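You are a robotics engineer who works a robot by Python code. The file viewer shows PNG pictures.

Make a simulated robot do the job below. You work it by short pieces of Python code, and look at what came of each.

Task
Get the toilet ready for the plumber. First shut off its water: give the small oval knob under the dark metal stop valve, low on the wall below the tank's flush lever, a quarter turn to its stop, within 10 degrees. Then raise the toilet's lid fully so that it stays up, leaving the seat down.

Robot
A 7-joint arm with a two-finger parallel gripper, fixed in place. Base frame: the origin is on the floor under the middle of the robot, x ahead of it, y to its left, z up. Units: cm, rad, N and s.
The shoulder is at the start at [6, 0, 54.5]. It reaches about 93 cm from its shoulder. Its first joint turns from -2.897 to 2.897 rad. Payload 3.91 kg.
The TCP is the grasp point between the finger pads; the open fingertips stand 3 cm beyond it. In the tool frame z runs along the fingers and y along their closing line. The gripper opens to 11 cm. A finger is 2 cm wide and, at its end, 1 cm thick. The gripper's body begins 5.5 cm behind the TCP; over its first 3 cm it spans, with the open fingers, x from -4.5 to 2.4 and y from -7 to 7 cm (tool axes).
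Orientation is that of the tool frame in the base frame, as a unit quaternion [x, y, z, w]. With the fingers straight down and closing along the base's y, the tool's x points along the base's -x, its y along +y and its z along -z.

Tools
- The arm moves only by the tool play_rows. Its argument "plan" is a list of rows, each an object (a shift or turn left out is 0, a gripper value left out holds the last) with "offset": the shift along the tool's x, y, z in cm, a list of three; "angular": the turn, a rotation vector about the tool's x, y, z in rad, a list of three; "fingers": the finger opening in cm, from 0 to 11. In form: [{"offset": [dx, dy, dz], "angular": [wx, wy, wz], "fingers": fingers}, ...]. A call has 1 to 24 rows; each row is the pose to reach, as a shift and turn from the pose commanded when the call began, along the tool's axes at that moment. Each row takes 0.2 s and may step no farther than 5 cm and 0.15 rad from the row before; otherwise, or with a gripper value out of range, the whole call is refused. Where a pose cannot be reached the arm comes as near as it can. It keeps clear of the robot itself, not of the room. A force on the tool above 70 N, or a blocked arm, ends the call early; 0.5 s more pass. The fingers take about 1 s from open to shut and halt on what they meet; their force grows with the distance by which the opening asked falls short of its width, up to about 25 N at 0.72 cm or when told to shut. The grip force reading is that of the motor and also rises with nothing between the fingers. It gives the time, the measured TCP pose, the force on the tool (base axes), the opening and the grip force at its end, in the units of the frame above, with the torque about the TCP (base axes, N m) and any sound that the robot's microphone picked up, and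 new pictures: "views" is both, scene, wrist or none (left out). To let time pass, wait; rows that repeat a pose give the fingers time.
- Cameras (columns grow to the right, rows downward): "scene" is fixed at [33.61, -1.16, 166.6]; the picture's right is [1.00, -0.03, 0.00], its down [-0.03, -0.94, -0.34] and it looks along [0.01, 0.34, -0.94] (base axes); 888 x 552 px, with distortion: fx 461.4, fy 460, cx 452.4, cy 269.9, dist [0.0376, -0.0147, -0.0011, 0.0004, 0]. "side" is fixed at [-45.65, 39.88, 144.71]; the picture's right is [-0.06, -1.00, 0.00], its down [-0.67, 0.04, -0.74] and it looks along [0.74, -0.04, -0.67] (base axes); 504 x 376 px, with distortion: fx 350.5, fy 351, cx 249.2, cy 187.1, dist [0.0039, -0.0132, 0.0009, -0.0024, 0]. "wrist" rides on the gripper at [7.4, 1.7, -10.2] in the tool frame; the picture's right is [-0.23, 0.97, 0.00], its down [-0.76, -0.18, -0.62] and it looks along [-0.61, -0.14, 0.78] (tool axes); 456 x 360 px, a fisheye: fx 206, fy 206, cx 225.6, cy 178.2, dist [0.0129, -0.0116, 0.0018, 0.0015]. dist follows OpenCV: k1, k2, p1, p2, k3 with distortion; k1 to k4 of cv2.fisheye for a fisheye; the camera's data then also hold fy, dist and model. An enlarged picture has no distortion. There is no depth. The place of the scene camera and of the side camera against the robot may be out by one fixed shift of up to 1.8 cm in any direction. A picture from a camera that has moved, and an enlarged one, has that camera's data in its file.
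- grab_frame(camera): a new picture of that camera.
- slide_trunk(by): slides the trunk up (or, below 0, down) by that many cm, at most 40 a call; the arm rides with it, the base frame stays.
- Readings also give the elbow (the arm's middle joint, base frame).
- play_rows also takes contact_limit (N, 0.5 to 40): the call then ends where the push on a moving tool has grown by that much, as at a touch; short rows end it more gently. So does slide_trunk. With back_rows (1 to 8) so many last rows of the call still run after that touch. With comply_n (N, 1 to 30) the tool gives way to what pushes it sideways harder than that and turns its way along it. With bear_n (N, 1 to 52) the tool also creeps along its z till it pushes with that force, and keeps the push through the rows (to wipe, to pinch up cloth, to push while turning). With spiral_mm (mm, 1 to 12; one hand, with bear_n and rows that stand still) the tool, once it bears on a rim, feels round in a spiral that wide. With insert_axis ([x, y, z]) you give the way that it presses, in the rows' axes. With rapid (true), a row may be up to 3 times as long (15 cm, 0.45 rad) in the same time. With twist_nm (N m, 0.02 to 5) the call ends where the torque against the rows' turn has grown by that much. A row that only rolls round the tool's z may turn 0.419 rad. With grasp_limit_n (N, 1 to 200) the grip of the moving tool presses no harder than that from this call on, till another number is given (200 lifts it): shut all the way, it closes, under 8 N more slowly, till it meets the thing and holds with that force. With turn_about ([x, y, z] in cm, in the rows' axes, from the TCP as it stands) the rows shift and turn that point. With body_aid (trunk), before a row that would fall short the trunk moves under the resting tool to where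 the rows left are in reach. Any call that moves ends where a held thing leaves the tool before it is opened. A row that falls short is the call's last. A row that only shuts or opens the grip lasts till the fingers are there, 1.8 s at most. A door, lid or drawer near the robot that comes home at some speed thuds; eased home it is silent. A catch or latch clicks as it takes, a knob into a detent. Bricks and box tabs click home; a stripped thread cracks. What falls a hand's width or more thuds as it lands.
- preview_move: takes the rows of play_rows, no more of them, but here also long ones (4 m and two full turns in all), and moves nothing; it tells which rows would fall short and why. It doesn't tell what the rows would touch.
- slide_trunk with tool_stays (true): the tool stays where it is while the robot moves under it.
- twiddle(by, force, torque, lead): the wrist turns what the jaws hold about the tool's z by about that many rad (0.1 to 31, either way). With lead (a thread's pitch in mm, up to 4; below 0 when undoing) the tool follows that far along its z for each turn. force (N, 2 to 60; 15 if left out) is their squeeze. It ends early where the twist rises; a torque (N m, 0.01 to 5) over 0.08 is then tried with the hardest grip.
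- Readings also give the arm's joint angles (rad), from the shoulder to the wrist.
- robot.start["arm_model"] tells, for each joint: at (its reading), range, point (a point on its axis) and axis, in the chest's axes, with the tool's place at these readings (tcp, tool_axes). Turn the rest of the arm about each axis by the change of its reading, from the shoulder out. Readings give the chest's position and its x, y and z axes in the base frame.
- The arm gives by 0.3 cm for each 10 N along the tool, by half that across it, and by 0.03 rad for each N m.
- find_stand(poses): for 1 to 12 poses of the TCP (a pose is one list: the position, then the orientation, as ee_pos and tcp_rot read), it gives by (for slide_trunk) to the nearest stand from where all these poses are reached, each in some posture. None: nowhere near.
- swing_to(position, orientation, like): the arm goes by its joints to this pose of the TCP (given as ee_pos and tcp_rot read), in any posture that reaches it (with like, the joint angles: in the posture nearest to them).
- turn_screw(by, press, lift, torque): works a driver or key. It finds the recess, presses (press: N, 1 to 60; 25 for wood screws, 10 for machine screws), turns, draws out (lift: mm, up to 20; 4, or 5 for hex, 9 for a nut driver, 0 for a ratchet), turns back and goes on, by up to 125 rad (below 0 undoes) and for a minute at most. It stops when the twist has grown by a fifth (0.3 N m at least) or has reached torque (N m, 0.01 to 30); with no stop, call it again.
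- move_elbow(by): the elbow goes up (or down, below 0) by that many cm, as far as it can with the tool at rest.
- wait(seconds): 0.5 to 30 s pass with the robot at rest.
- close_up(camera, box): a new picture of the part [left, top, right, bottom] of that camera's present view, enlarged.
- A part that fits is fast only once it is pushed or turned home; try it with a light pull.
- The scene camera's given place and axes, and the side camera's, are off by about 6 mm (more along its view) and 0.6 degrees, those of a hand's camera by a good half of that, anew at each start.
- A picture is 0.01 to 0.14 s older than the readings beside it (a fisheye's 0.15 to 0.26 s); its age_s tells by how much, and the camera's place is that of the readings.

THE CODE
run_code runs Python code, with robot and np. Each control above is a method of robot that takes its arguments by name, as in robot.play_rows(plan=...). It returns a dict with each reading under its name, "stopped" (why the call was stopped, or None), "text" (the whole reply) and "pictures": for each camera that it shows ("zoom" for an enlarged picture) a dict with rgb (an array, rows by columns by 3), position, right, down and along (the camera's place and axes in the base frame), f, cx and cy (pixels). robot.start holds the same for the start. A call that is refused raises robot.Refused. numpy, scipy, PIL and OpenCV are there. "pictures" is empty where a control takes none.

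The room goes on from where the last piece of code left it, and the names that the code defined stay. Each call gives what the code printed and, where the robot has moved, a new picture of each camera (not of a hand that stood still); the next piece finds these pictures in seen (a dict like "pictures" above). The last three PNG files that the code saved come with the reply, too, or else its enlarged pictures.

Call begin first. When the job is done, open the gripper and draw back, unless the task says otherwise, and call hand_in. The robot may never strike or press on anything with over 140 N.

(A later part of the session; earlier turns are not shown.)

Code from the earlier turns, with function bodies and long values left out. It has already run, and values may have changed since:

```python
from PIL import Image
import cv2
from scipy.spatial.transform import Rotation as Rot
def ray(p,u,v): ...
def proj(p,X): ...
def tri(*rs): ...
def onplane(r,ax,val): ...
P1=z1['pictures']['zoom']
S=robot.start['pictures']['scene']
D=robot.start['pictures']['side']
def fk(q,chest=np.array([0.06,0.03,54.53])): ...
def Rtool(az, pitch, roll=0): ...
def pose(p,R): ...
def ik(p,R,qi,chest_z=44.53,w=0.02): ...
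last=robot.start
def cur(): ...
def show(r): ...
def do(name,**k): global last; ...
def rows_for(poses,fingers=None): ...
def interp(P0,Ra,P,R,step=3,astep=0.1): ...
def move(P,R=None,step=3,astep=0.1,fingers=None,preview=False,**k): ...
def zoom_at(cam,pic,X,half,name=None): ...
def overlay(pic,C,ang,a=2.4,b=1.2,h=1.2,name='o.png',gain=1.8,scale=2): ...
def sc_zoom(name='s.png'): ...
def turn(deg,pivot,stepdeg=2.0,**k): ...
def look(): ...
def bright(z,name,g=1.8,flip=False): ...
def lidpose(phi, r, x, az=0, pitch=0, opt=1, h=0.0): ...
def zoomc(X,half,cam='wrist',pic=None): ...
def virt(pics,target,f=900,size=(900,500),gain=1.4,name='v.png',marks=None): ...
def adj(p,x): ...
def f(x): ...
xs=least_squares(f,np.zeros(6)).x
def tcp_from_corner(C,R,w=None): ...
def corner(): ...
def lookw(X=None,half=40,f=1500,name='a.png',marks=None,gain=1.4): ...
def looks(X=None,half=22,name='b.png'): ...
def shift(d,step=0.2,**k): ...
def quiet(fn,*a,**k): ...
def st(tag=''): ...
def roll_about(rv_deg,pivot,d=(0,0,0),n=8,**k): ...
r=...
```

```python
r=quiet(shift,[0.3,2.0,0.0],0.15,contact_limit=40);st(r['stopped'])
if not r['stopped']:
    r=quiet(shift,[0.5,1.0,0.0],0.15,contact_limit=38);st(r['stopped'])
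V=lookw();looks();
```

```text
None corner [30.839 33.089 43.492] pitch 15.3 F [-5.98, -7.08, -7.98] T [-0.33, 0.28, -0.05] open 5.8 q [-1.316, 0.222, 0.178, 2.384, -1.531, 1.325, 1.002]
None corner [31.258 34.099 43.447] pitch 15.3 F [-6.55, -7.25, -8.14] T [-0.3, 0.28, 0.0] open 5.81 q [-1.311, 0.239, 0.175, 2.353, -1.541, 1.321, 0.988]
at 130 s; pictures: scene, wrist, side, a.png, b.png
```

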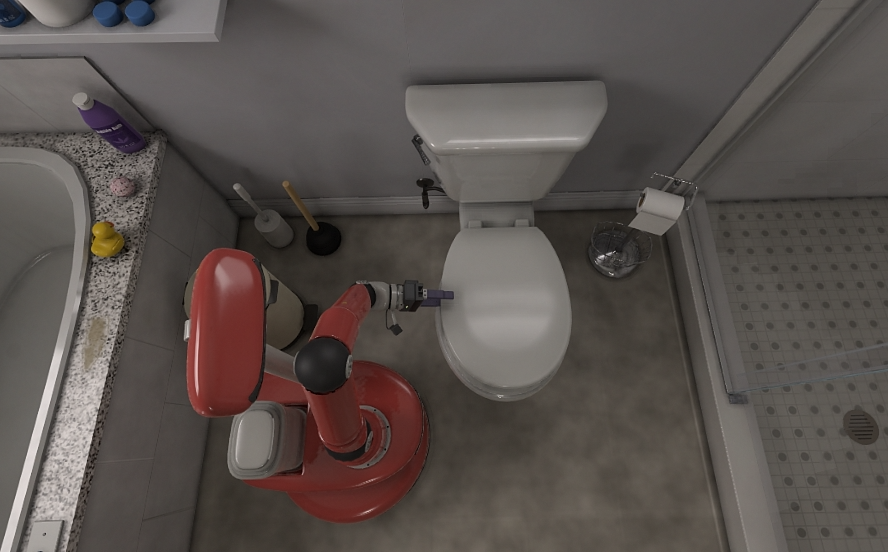

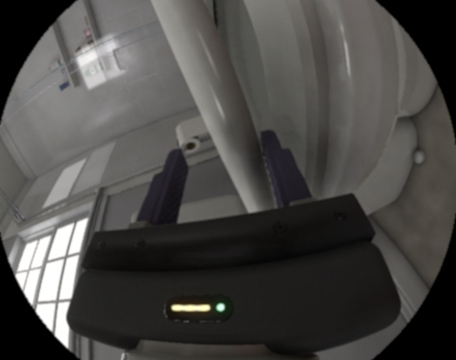

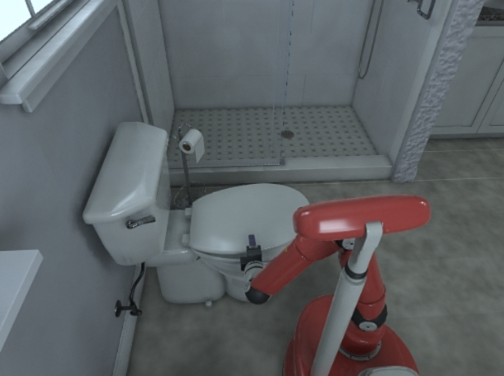

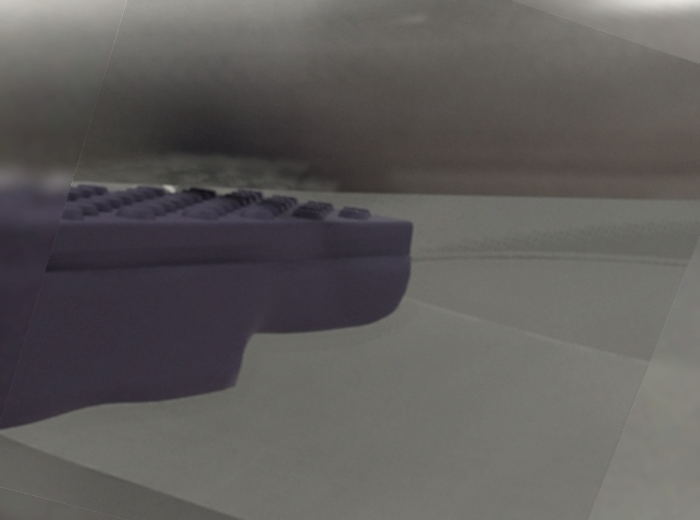

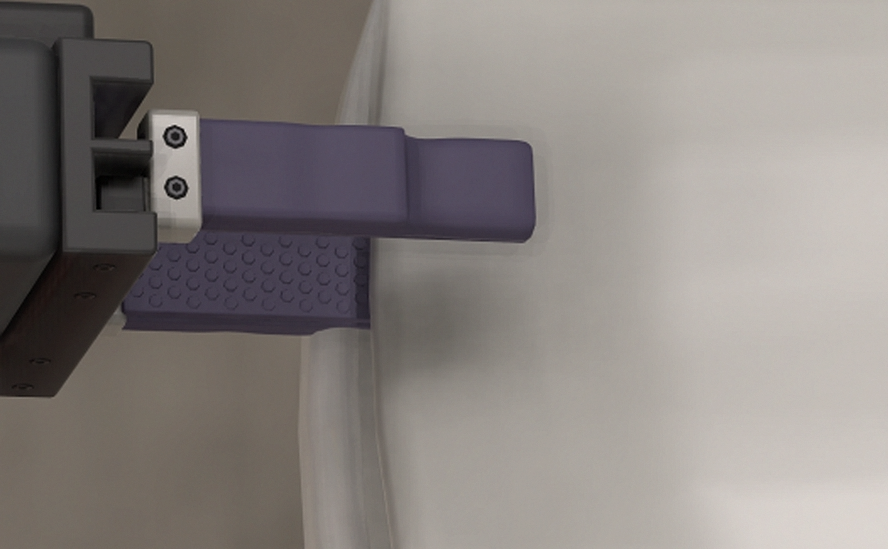

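```python
H=np.array([47.3,58.2,41.6])
def edge_x(r): return np.interp(r,[17,23,28.7,34.3,39.2,43.3],[30.1,29.5,29.5,30.3,32.0,34.6])
def lid_tcp(phi,r,depth=3.6,az=0,pitch=3,w=None,under=41.1):
    w=last['opening'] if w is None else w
    R=Rtool(az,pitch,90)
    C=np.array([edge_x(r)+depth,H[1]-r,under])
    P=tcp_from_corner(C,R,w)
    Q=Rot.from_rotvec([-np.radians(phi),0,0]).as_matrix()
    return H+Q@(P-H),Q@R
P,R=lid_tcp(9,24.5);print(P,cur()[0])
r=move(P,R,step=0.25,astep=0.02,contact_limit=30);st()
V=lookw(half=70,f=800);
```

```text
[30.256 34.402 47.959] [29.13 34.1  47.04]
t 132.8 P [30.27 34.57 48.04] az -0.2 pitch 3.0 y [-0.052 -0.142 -0.989] F [-4.9, -0.2, -8.9] T [-0.05, 0.14, 0.05] open 5.78 gf 4.1 
   q [-1.339, 0.342, 0.138, 2.346, -1.658, 1.52, 0.972] elbow [9.19, 15.8, 78.42] stop None trunk [-0.1, 18.9]
   >> joints allow a turn about the tool's z of: [1.92, -3.84]
 corner [33.175 34.129 45.026] pitch 2.8 F [-5.64, -0.48, -8.24] T [-0.07, 0.11, 0.04] open 5.8 q [-1.339, 0.344, 0.136, 2.347, -1.66, 1.522, 0.974]
at 133 s; pictures: scene, wrist, side, a.png
```

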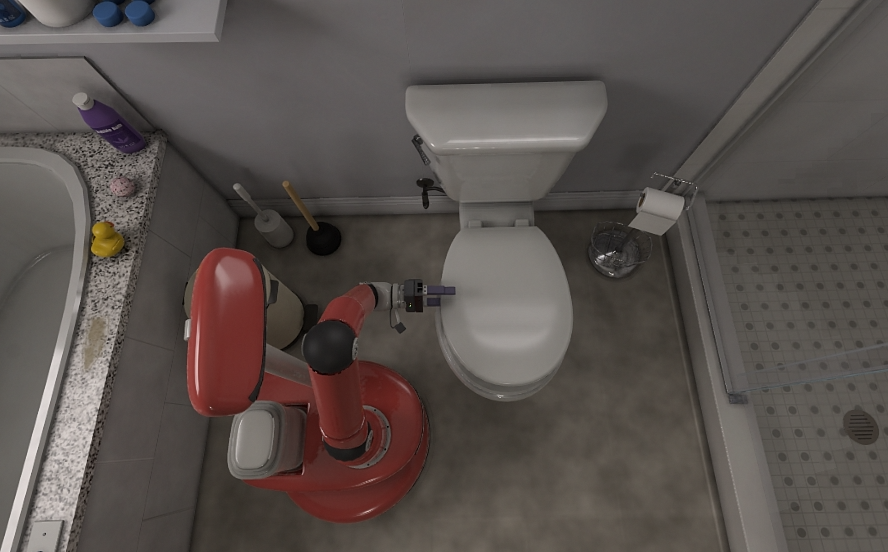

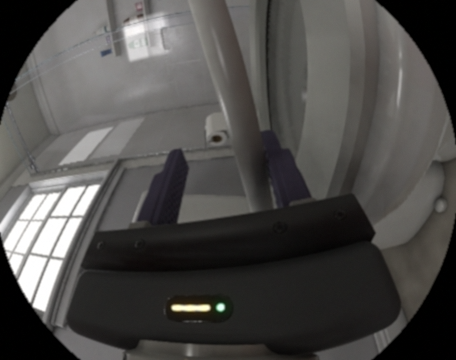

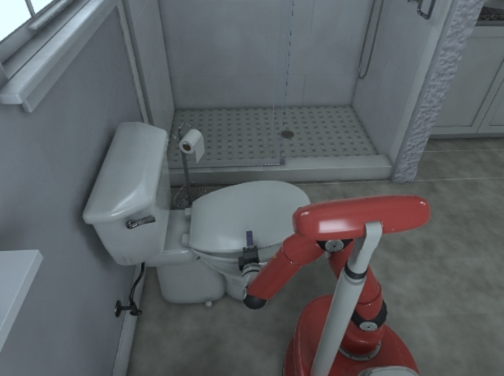

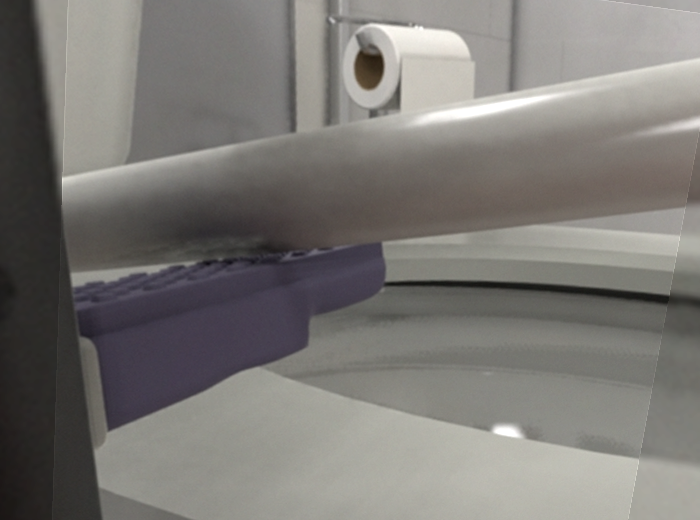

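```python
def lid_state():
    C=corner();dy=H[1]-C[1];dz=C[2]-H[2];rr=np.hypot(dy,dz)
    return np.degrees(np.arctan2(dz,dy)+np.arcsin((H[2]-41.1)/rr)),rr
r=quiet(do,'slide_trunk',by=6,contact_limit=25);st(r['stopped']);ph,rr=lid_state();print(ph,rr)
P,R=lid_tcp(ph+3,rr,w=4.4)
r=quiet(move,P,R,step=0.4,astep=0.03,fingers=4.2,contact_limit=25);st(r['stopped']);print(lid_state())
r=quiet(do,'slide_trunk',by=6,contact_limit=25);st(r['stopped']);ph,rr=lid_state();print(ph,rr,last['trunk travel left (down, up)'])
```

```text
None corner [33.425 34.204 51.27 ] pitch 2.4 F [-0.23, 1.55, -9.69] T [0.02, -0.04, -0.03] open 5.83 q [-1.344, 0.339, 0.122, 2.342, -1.663, 1.522, 0.97]
23.056175375724298 25.871125231227712
None corner [33.311 34.422 52.4  ] pitch 2.5 F [4.7, -3.98, -5.54] T [-0.08, -0.17, 0.03] open 4.31 q [-1.351, 0.353, 0.126, 2.297, -1.634, 1.536, 0.618]
(np.float64(25.523477140472814), np.float64(26.11578957321))
None corner [33.021 34.687 58.418] pitch 2.9 F [-0.8, -0.43, -7.67] T [-0.03, 0.02, 0.02] open 4.31 q [-1.354, 0.351, 0.127, 2.297, -1.628, 1.532, 0.62]
36.566777002182455 28.908489278307503 [-12.1, 6.9]
at 146 s; pictures: scene, wrist, side
```

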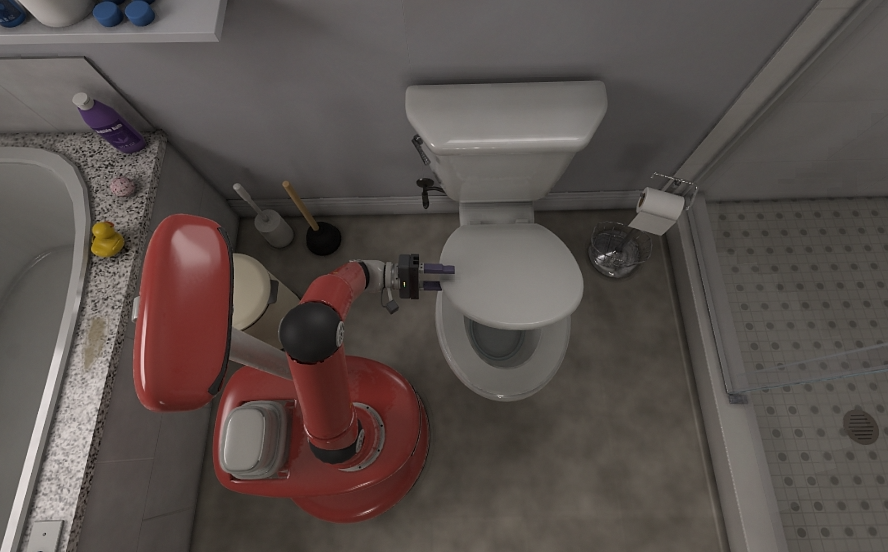

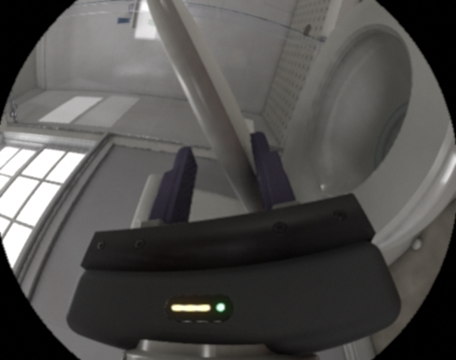

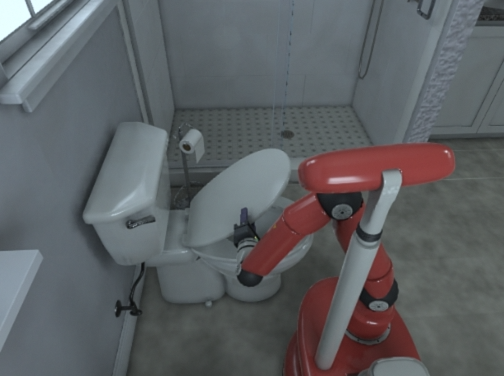

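```python
P,R=lid_tcp(41,30)
r=quiet(move,P,R,step=0.4,astep=0.03,contact_limit=25);st(r['stopped']);print(lid_state())
r=quiet(do,'slide_trunk',by=5,contact_limit=25);st(r['stopped']);ph,rr=lid_state();print(ph,rr,last['trunk travel left (down, up)'])
def lid_path(a,b,n):
    return [lid_tcp(*[x+(y-x)*i/n for x,y in zip(a,b)]) for i in range(1,n+1)]
ps=lid_path((ph,rr,3.6,0),(68,40.5,3.6,12),24)
print(robot.preview_move(plan=rows_for(ps))['text'])
P,R=ps[0];print(np.linalg.norm(P-cur()[0]),Rot.from_matrix(cur()[1].T@R).magnitude())
q=np.array(last['joint angles']);cz=last['chest position'][2]
for a in [(68,40.5,3.6,12),(85,41,3.6,15),(100,41,3.6,15)]:
    P,R=lid_tcp(*a);q,e,er,pts=ik(P,R,q,cz);print(a,P,q,round(e,2),pts[3],pts[5])
```

```text
None corner [33.213 35.089 61.107] pitch 2.2 F [0.3, -1.25, -6.41] T [0.02, -0.01, -0.01] open 4.29 q [-1.354, 0.323, 0.127, 2.251, -1.625, 1.538, 0.286]
(np.float64(41.11285967452755), np.float64(30.242987036333314))
None corner [33.307 34.941 65.893] pitch 2.3 F [-0.26, -1.14, -5.2] T [0.03, 0.02, 0.0] open 4.29 q [-1.358, 0.319, 0.12, 2.251, -1.623, 1.534, 0.284]
47.09833362813231 33.63231184629874 [-17.1, 1.9]
every row is in reach
0.7453800438650178 0.12139557225387165
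(68, 40.5, 3.6, 12) [33.604 44.472 80.381] [-1.28   0.227  0.139  1.819 -1.487  1.325 -0.751] 0.0 [ 8.9   11.679 97.017] [13.579 43.861 84.727]
(85, 41, 3.6, 15) [33.956 56.354 83.344] [-1.326  0.558  0.169  1.201 -1.408  1.472 -1.334] 0.0 [10.899 22.426 91.174] [14.181 56.948 88.715]
(100, 41, 3.6, 15) [33.956 67.221 82.4  ] [-1.438  1.114  0.141  0.211 -1.464  1.579 -2.007] 0.98 [10.107 34.988 74.558] [13.917 67.325 86.741]
at 153 s; pictures: scene, wrist, side
```

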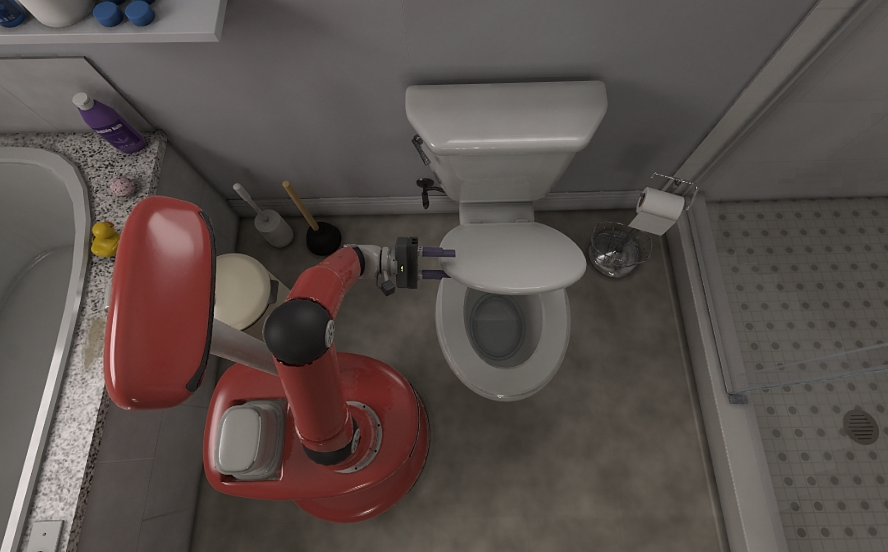

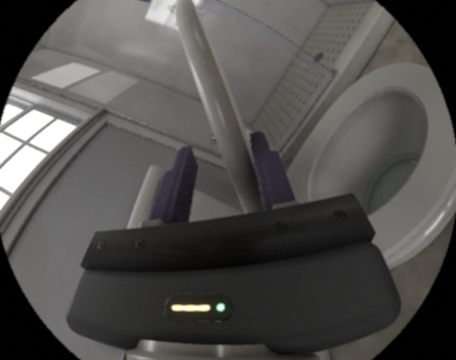

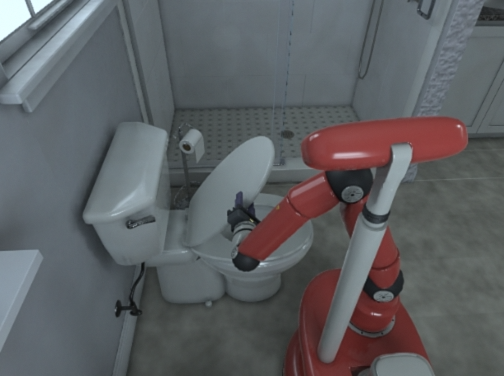

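```python
ps=lid_path((ph,rr,3.3,0,3),(68,40.5,3.6,12,-4),24)
r=do('play_rows',plan=rows_for(ps),contact_limit=20);st();print(lid_state())
q=np.array(last['joint angles']);cz=last['chest position'][2]
for a in [(85,41,3.6,14,-10),(97,41,3.6,14,-12),(101,41,3.6,14,-12)]:
    P,R=lid_tcp(*a);q,e,er,pts=ik(P,R,q,cz);print(a,P,q,round(e,2),pts[3],pts[5])
DA=dict(D)
WE=robot.grab_frame(camera='wrist')['pictures']['wrist']
ZE=robot.close_up(camera='side',box=[80,100,280,270])['pictures']['zoom'];bright(ZE,'a.png',1.4)
ZF=robot.close_up(camera='scene',box=[360,70,620,280])['pictures']['zoom'];bright(ZF,'b.png',1.4)
```

```text
t 159.4 P [33.18 44.   80.45] az 8.3 pitch 9.7 y [ 0.067 -0.919 -0.388] F [-1.7, -1.1, -0.5] T [-0.02, 0.06, -0.07] open 4.21 gf 1.0 
   q [-1.278, 0.155, 0.131, 1.929, -1.59, 1.23, -0.677] elbow [8.4, 9.07, 97.9] stop None trunk [-17.1, 1.9]
   >> joints allow a turn about the tool's z of: [3.665, -2.269]
 corner [36.278 42.482 79.149] pitch 9.7 F [-1.21, -1.92, -1.91] T [-0.03, 0.03, -0.04] open 4.21 q [-1.278, 0.155, 0.131, 1.927, -1.59, 1.23, -0.679]
(np.float64(67.98955009876425), np.float64(40.70634947522785))
(85, 41, 3.6, 14, -10) [33.52  55.605 83.336] [-1.294  0.405  0.172  1.468 -1.503  1.225 -1.202] 0.0 [10.301 17.648 94.315] [13.933 51.621 87.89 ]
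(97, 41, 3.6, 14, -12) [33.47  64.224 82.99 ] [-1.338  0.682  0.199  1.003 -1.45   1.304 -1.606] 0.0 [11.319 25.913 88.117] [14.015 60.572 88.325]
(101, 41, 3.6, 14, -12) [33.47  67.097 82.469] [-1.366  0.818  0.205  0.764 -1.436  1.35  -1.778] 0.0 [11.267 29.376 84.269] [14.015 63.826 88.045]
at 160 s; pictures: scene, wrist, side, a.png, b.png
```

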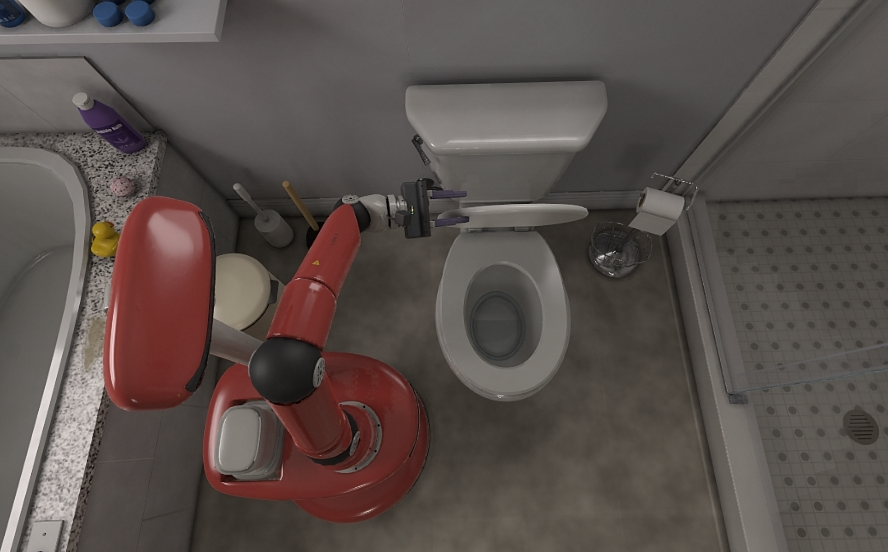

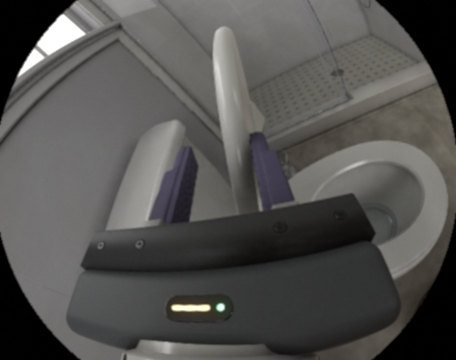

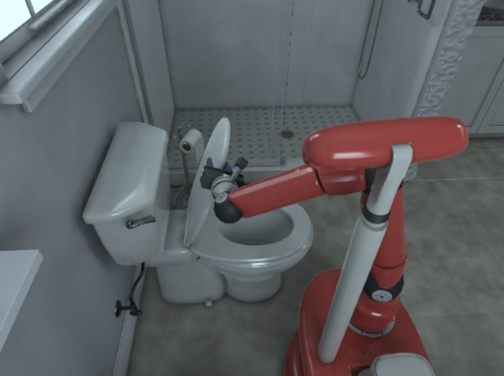

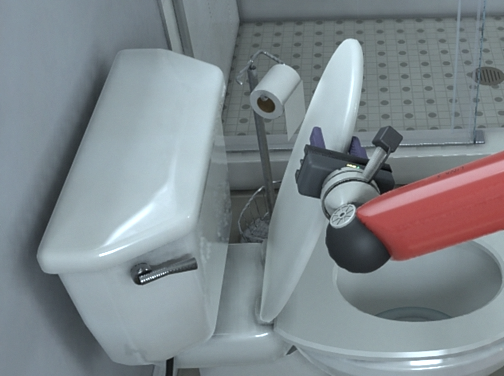

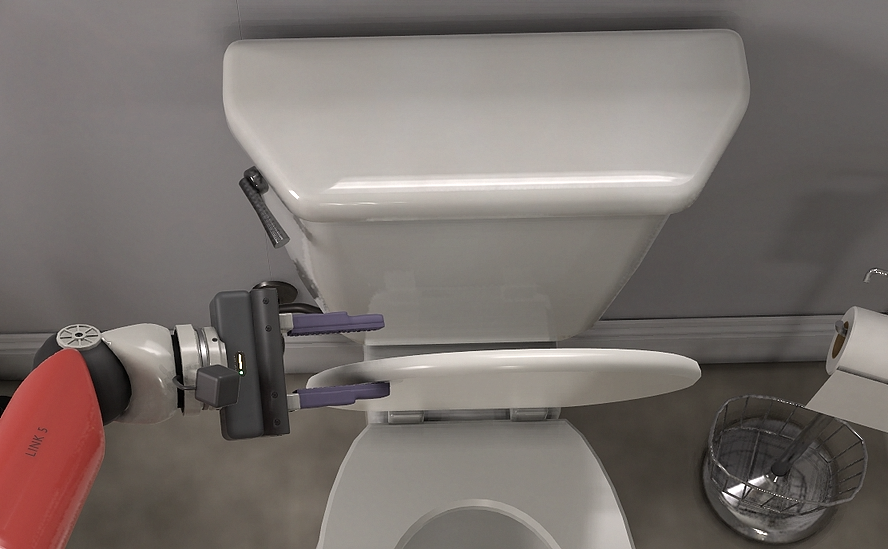

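```python
AF=adj(ZF,xs)
print('tank FR top',tri(ray(WE,178,121),ray(AF,690,185)))
print('tank FL top (fixed cams)',tri(ray(AF,300,195),ray(ZE,193,232)))
ph,rr=lid_state()
ps=[lid_tcp(*[x+(y-x)*i/22 for x,y in zip((ph,rr,3.6,12,-4,4.2),(88,41,3.8,14,-9,3.7))]) for i in range(1,23)]
rows=rows_for(ps)
for i,row in enumerate(rows):
    if i>=4: row['fingers']=3.7
print(robot.preview_move(plan=rows)['text'])
r=do('play_rows',plan=rows,contact_limit=12);st();print(lid_state())
ZE=robot.close_up(camera='side',box=[80,100,280,270])['pictures']['zoom'];bright(ZE,'a.png',1.4)
ZF=robot.close_up(camera='scene',box=[360,70,620,280])['pictures']['zoom'];bright(ZF,'b.png',1.4)
```

```text
tank FR top (array([65.359, 65.   , 72.42 ]), [0.12, 0.12])
tank FL top (fixed cams) (array([29.341, 64.725, 71.62 ]), [0.86, 0.86])
every row is in reach
t 166.3 P [33.73 57.81 83.37] az 10.1 pitch 13.2 y [ 0.157 -0.985 -0.074] F [-0.3, -0.1, 0.2] T [-0.01, 0.01, 0.0] open 3.71 gf 0.1 
   q [-1.304, 0.466, 0.176, 1.356, -1.485, 1.264, -1.302] elbow [10.76, 19.5, 93.24] stop None trunk [-17.1, 1.9]
   >> joints allow a turn about the tool's z of: [4.189, -1.571]
 corner [36.904 56.474 82.551] pitch 13.2 F [0.12, -0.13, -0.39] T [-0.03, -0.02, -0.02] open 3.71 q [-1.304, 0.466, 0.176, 1.356, -1.485, 1.262, -1.302]
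(np.float64(88.28570391543647), np.float64(40.986854235695844))
at 167 s; pictures: scene, wrist, side, a.png, b.png
```

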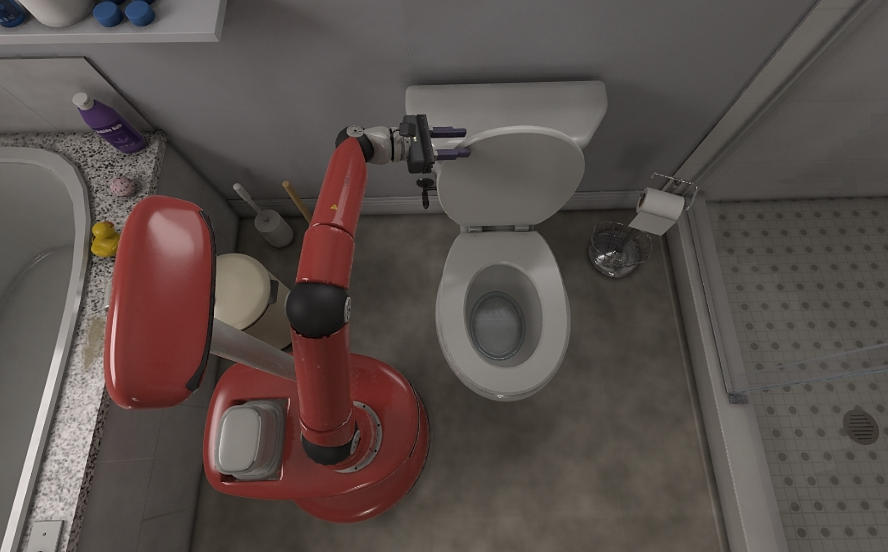

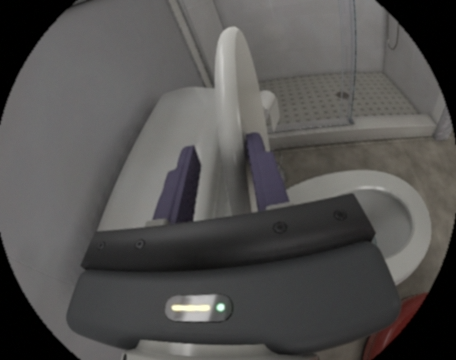

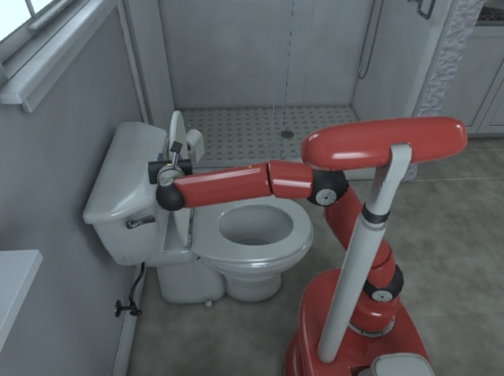

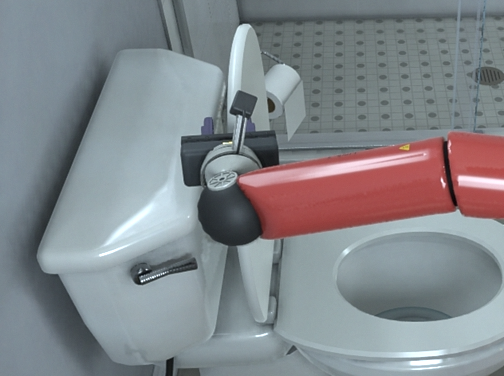

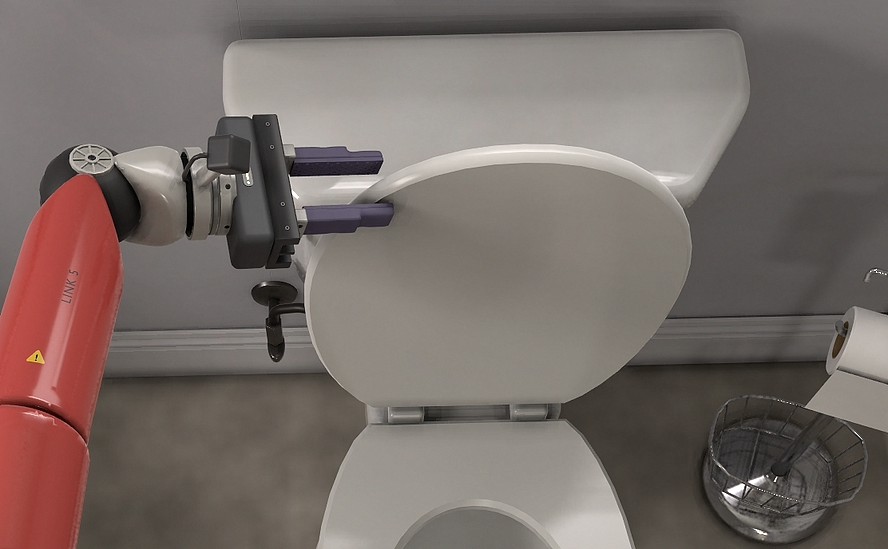

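```python
ph,rr=lid_state()
ps=[lid_tcp(*[x+(y-x)*i/24 for x,y in zip((ph,rr,3.8,14,-9,3.7),(96,41,3.8,14,-10,3.7))]) for i in range(1,25)]
r=do('play_rows',plan=rows_for(ps),contact_limit=4);st();print(lid_state())
if not r['stopped']:
    ph,rr=lid_state()
    ps=[lid_tcp(*[x+(y-x)*i/24 for x,y in zip((ph,rr,3.8,14,-10,3.7),(101,41,3.8,14,-11,3.7))]) for i in range(1,25)]
    print(robot.preview_move(plan=rows_for(ps))['text'])
    r=do('play_rows',plan=rows_for(ps),contact_limit=4);st();print(lid_state())
ZE=robot.close_up(camera='side',box=[80,100,280,270])['pictures']['zoom'];bright(ZE,'a.png',1.4)
ZF=robot.close_up(camera='scene',box=[360,70,620,280])['pictures']['zoom'];bright(ZF,'b.png',1.4)
```

```text
t 170.9 P [33.8  61.38 83.42] az 8.8 pitch 14.3 y [ 0.158 -0.987  0.022] F [0.0, -2.7, 0.7] T [-0.01, -0.02, -0.06] open 3.77 gf 1.2 
   q [-1.326, 0.588, 0.183, 1.148, -1.456, 1.311, -1.489] elbow [11.21, 23.34, 90.74] stop stopped in row 18: the force on the tool changed by as much as was asked; the commanded pose now lies on the row's line, as far along as the tool got trunk [-16.8, 2.2]
   >> joints allow a turn about the tool's z of: [4.538, -1.396]
   >> stopped in row 18: the force on the tool changed by as much as was asked; the commanded pose now lies on the row's line, as far along as the tool got
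 corner [36.951 59.959 82.713] pitch 14.5 F [0.56, -2.37, -0.01] T [-0.01, -0.01, -0.09] open 3.8 q [-1.325, 0.585, 0.185, 1.155, -1.456, 1.306, -1.489]
(np.float64(93.14587335051036), np.float64(41.15051011813853))
at 171 s; pictures: scene, wrist, side, a.png, b.png
```

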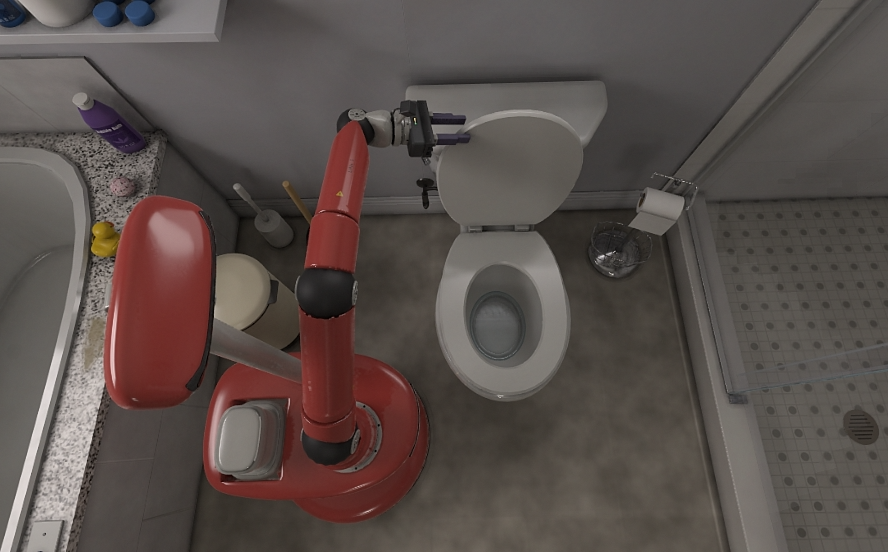

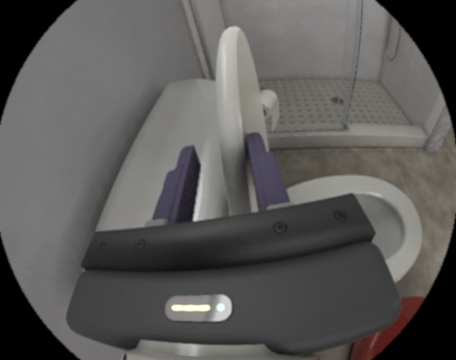

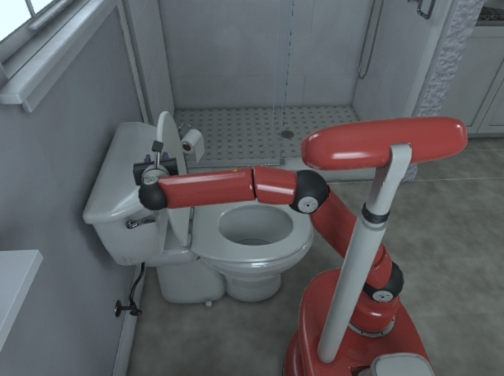

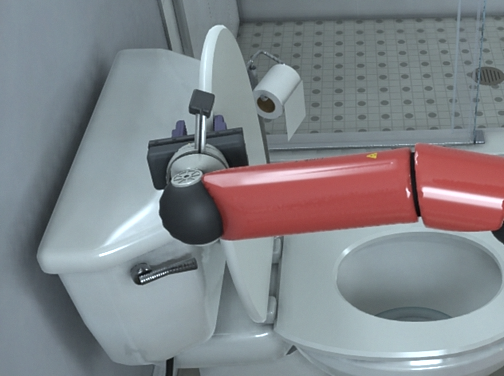

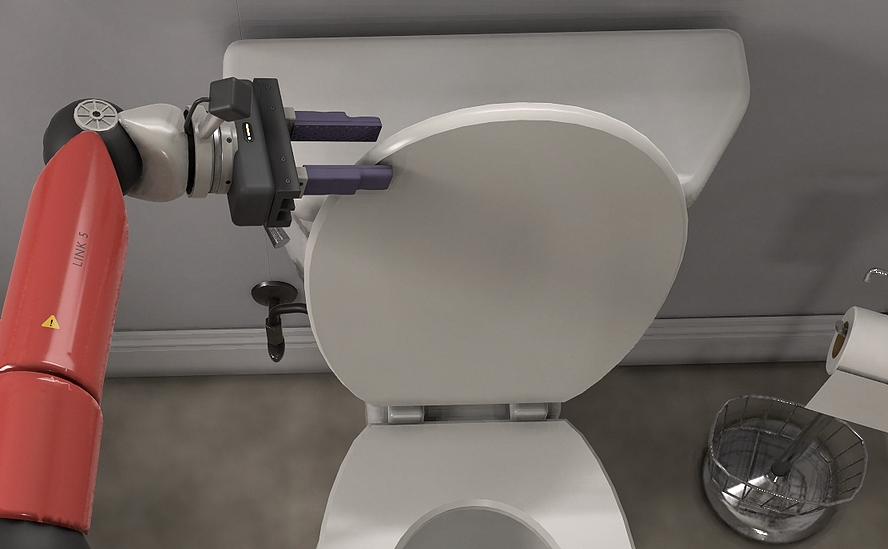

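```python
c0=corner()
r=shift([0,1.0,0],0.06,contact_limit=6);st();print(corner()-c0,lid_state())
w=robot.grab_frame(camera='wrist')['pictures']['wrist']
z=robot.close_up(camera='wrist',box=[170,90,290,210])['pictures']['zoom'];bright(z,'a.png',1.3)
```

```text
t 173.6 P [33.77 61.4  83.4 ] az 8.8 pitch 14.3 y [ 0.159 -0.987  0.023] F [0.8, -3.4, 1.8] T [-0.07, -0.07, -0.08] open 3.82 gf 2.2 
   q [-1.328, 0.59, 0.182, 1.148, -1.457, 1.312, -1.487] elbow [11.23, 23.52, 90.43] stop stopped in row 8: the force on the tool changed by as much as was asked; the commanded pose now lies on the row's line, as far along as the tool got trunk [-16.8, 2.2]
   >> joints allow a turn about the tool's z of: [4.538, -1.396]
   >> stopped in row 8: the force on the tool changed by as much as was asked; the commanded pose now lies on the row's line, as far along as the tool got
 corner [36.951 59.97  82.702] pitch 14.3 F [1.16, -3.34, 1.67] T [0.01, -0.04, -0.11] open 3.82 q [-1.328, 0.59, 0.182, 1.148, -1.457, 1.311, -1.487]
[-0.     0.011 -0.011] (np.float64(93.16244870256035), np.float64(41.14049468514723))
at 174 s; pictures: scene, wrist, side, a.png
```

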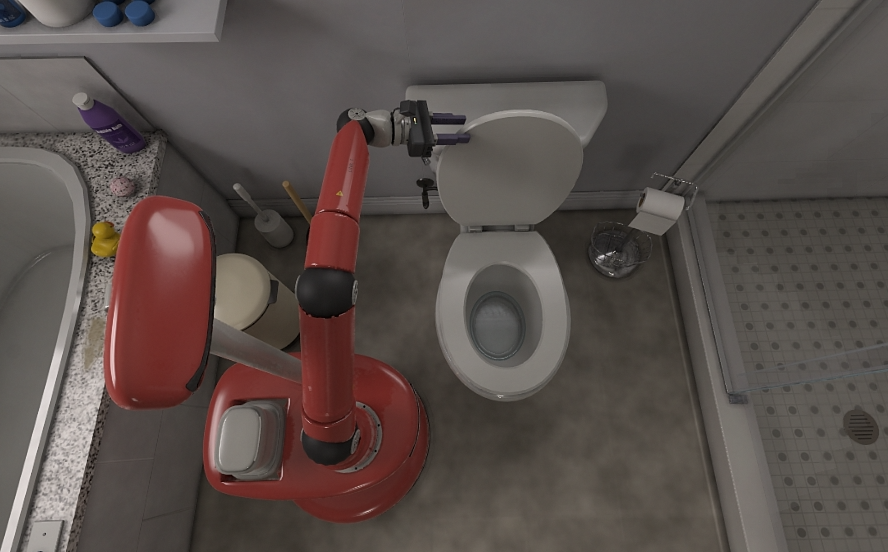

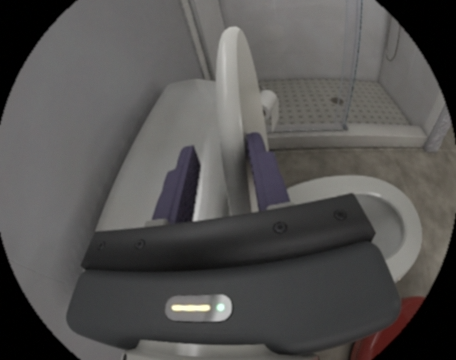

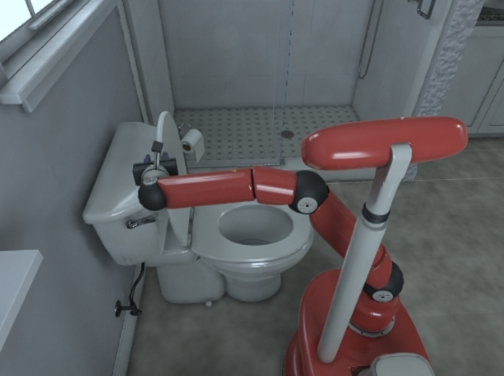

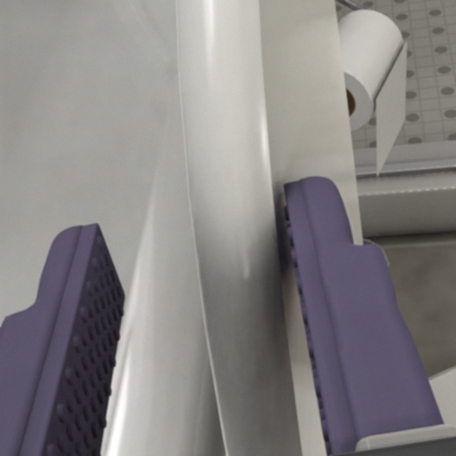

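```python
Fa=robot.close_up(camera='scene',box=[420,90,600,240])['pictures']['zoom']
r=do('play_rows',plan=[{'fingers':5.0},{'fingers':6.0},{'fingers':7.0},{'fingers':7.0}])
r=do('wait',seconds=3)
Fb=robot.close_up(camera='scene',box=[420,90,600,240])['pictures']['zoom']
Image.fromarray(np.vstack([Fa['rgb'][:300],Fb['rgb'][:300]])).save('a.png')
```

```text
t 175.2 P [33.73 61.35 83.2 ] az 9.1 pitch 14.3 y [ 0.165 -0.986  0.025] F [-0.5, 0.0, 0.2] T [0.02, -0.03, -0.01] open 7.0 gf 0.1 
   q [-1.326, 0.586, 0.183, 1.155, -1.457, 1.302, -1.489] elbow [11.05, 23.34, 90.43] stop None trunk [-16.8, 2.2]
   >> mean force: [0.23, -0.35, 0.34]
   >> joints allow a turn about the tool's z of: [4.538, -1.396]
t 178.2 P [33.73 61.35 83.2 ] az 9.1 pitch 14.3 y [ 0.165 -0.986  0.025] F [0.4, -0.5, -0.4] T [0.02, 0.01, 0.02] open 7.0 gf 0.1 
   q [-1.326, 0.586, 0.183, 1.155, -1.457, 1.302, -1.489] elbow [11.05, 23.34, 90.43] stop None trunk [-16.8, 2.2]
   >> mean force: [0.11, 0.01, 0.02]
at 178 s; pictures: scene, wrist, side, a.png
```

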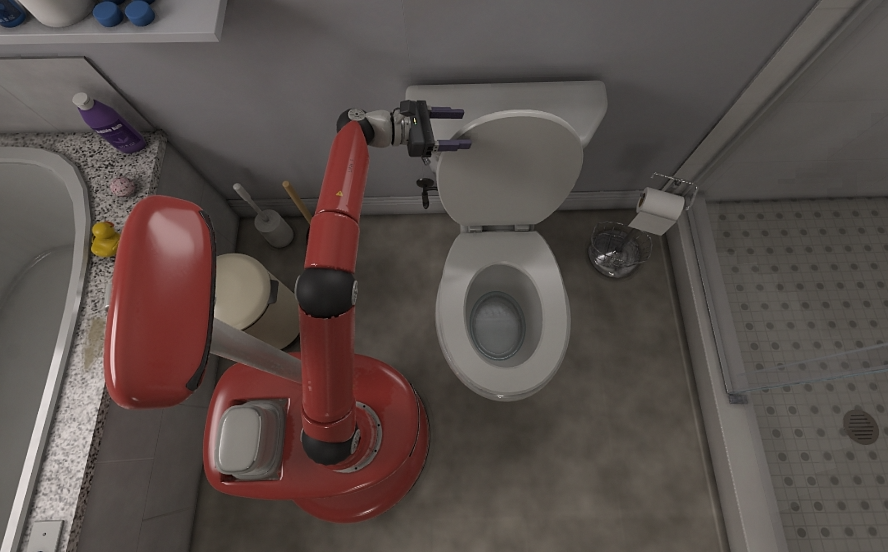

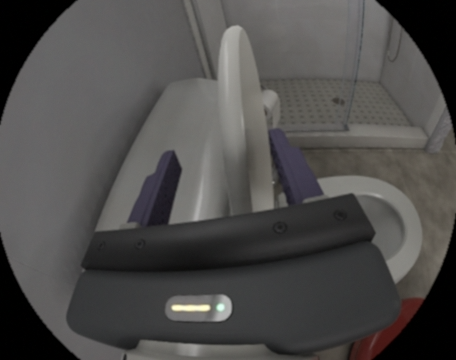

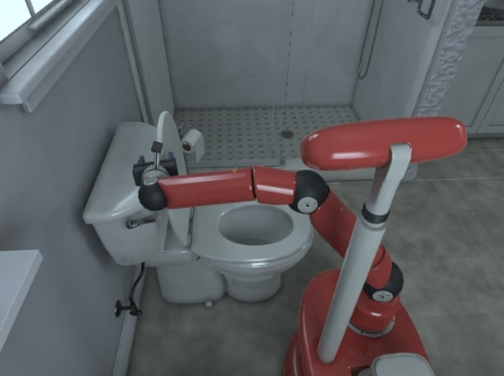

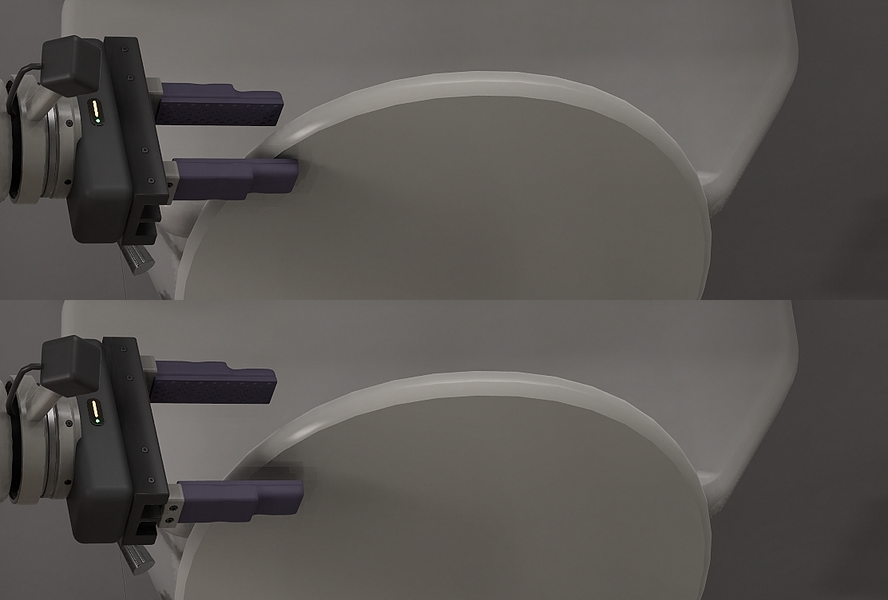

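```python
print('shelf corner',tri(ray(S,220,35),ray(D,41,255)))
P,R=cur()
r=move(P+[-9,0,2.0],R,step=0.8,contact_limit=6)
P,R=cur()
move(P+[-1,-12,0],R,preview=True)
if not r['stopped']:
    r=move(P+[-1,-12,0],R,step=1.5,fingers=11,contact_limit=8)
r=do('wait',seconds=5)
Fc=robot.close_up(camera='scene',box=[380,70,620,410])['pictures']['zoom'];bright(Fc,'a.png',1.3)
Fd=robot.close_up(camera='side',box=[70,95,330,335])['pictures']['zoom'];bright(Fd,'b.png',1.3)
Fe=robot.close_up(camera='scene',box=[385,125,485,225])['pictures']['zoom']
Image.fromarray(np.clip(np.hstack([P1['rgb'][:,250:560],Fe['rgb'][:,250:560]])*1.8,0,255).astype(np.uint8)).save('c.png')
```

```text
shelf corner (array([-8.61 , 72.236, 98.186]), [0.47, 0.47])
t 182.4 P [24.75 61.6  85.52] az 9.3 pitch 14.2 y [ 0.168 -0.986  0.025] F [-0.4, -0.1, 0.1] T [0.0, 0.0, -0.02] open 7.0 gf 0.1 
   q [-1.468, 0.569, 0.208, 1.124, -1.443, 1.468, -1.503] elbow [7.5, 23.3, 90.91] stop None trunk [-16.8, 2.2]
   >> joints allow a turn about the tool's z of: [4.538, -1.396]
every row is in reach
t 187.9 P [23.6  49.36 85.35] az 9.4 pitch 14.2 y [ 0.169 -0.985  0.026] F [0.2, -0.2, -1.1] T [-0.01, 0.01, 0.0] open 10.99 gf 0.0 
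   q [-1.428, 0.22, 0.222, 1.653, -1.403, 1.429, -1.323] elbow [6.73, 12.04, 97.04] stop None trunk [-16.8, 2.2]
   >> joints allow a turn about the tool's z of: [4.189, -1.571]
t 192.9 P [23.59 49.37 85.37] az 9.4 pitch 14.2 y [ 0.169 -0.985  0.026] F [-0.4, -0.6, -0.3] T [-0.01, -0.01, 0.0] open 10.99 gf 0.1 
   q [-1.429, 0.22, 0.222, 1.653, -1.403, 1.429, -1.323] elbow [6.73, 12.04, 97.04] stop None trunk [-16.8, 2.2]
   >> mean force: [-0.09, 0.09, 0.06]
at 193 s; pictures: scene, wrist, side, a.png, b.png, c.png
```

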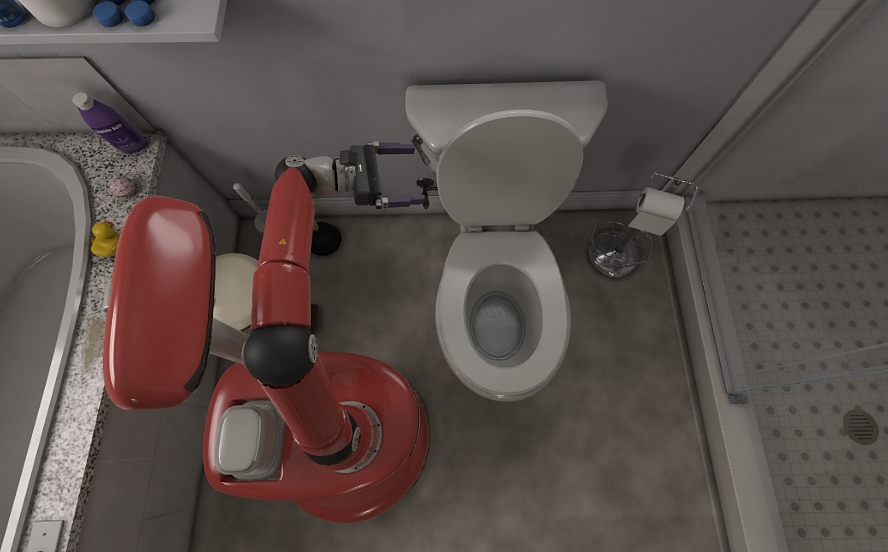

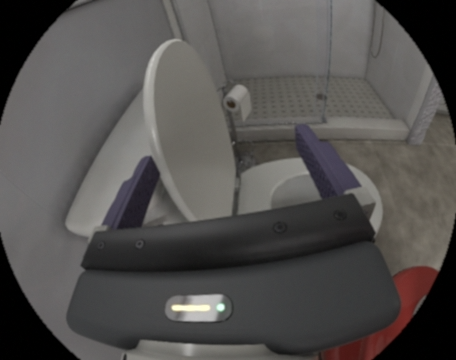

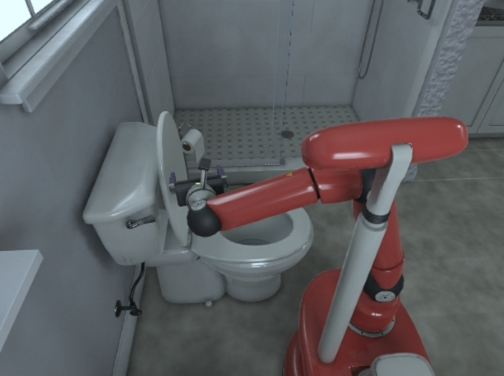

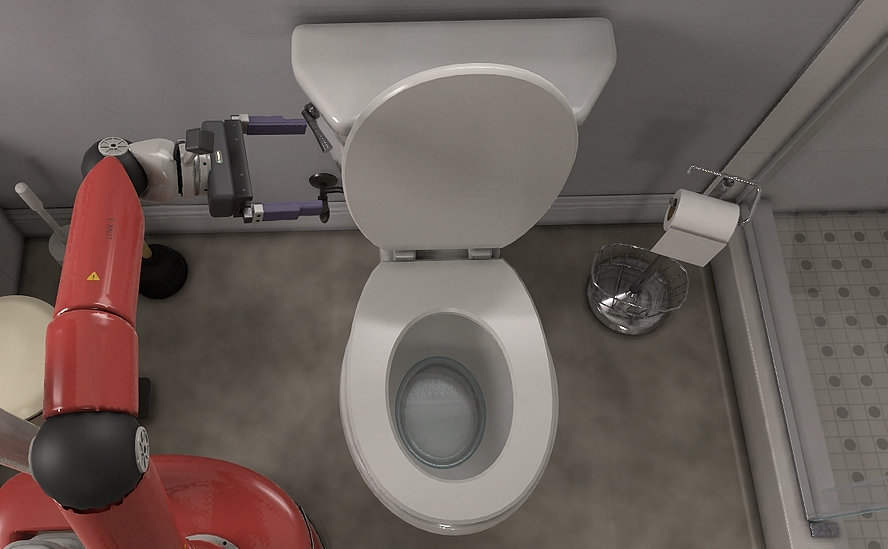

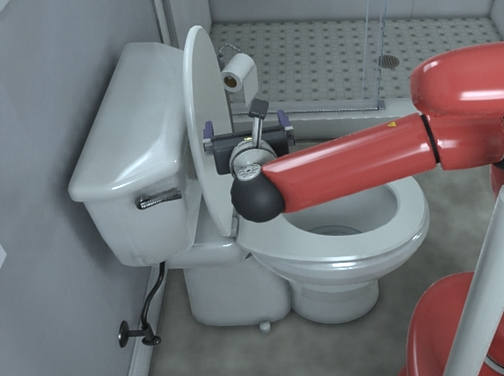

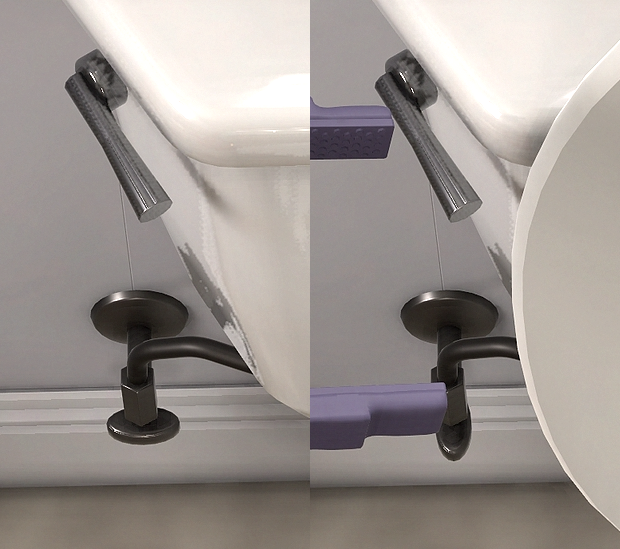

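```python
P,R=cur()
move(P+[0,-8,0],R,preview=True)
r=move(P+[0,-8,0],R,step=1.5,contact_limit=8)
r=do('wait',seconds=3)
Sn=robot.grab_frame(camera='scene')['pictures']['scene']
d=np.abs(cv2.GaussianBlur(Sn['rgb'],(3,3),0).astype(int)-cv2.GaussianBlur(S['rgb'],(3,3),0).astype(int)).max(2)
Image.fromarray(np.clip(d*4,0,255).astype(np.uint8)).save('a.png')
S16=sc_zoom('b.png')
```

```text
every row is in reach
t 196.6 P [23.57 41.4  85.59] az 9.4 pitch 14.2 y [ 0.169 -0.985  0.026] F [0.2, -0.9, -1.2] T [0.02, -0.02, -0.02] open 10.99 gf 0.0 
   q [-1.4, 0.01, 0.227, 1.904, -1.372, 1.391, -1.283] elbow [5.69, 4.1, 98.66] stop None trunk [-16.8, 2.2]
   >> joints allow a turn about the tool's z of: [4.189, -1.571]
t 199.6 P [23.58 41.41 85.59] az 9.4 pitch 14.2 y [ 0.169 -0.985  0.026] F [0.0, 0.0, -0.1] T [-0.01, 0.0, 0.06] open 10.99 gf 0.0 
   q [-1.4, 0.01, 0.227, 1.902, -1.372, 1.391, -1.283] elbow [5.69, 4.1, 98.66] stop None trunk [-16.8, 2.2]
   >> mean force: [-0.04, -0.12, 0.07]
at 200 s; pictures: scene, wrist, side, a.png, b.png
```

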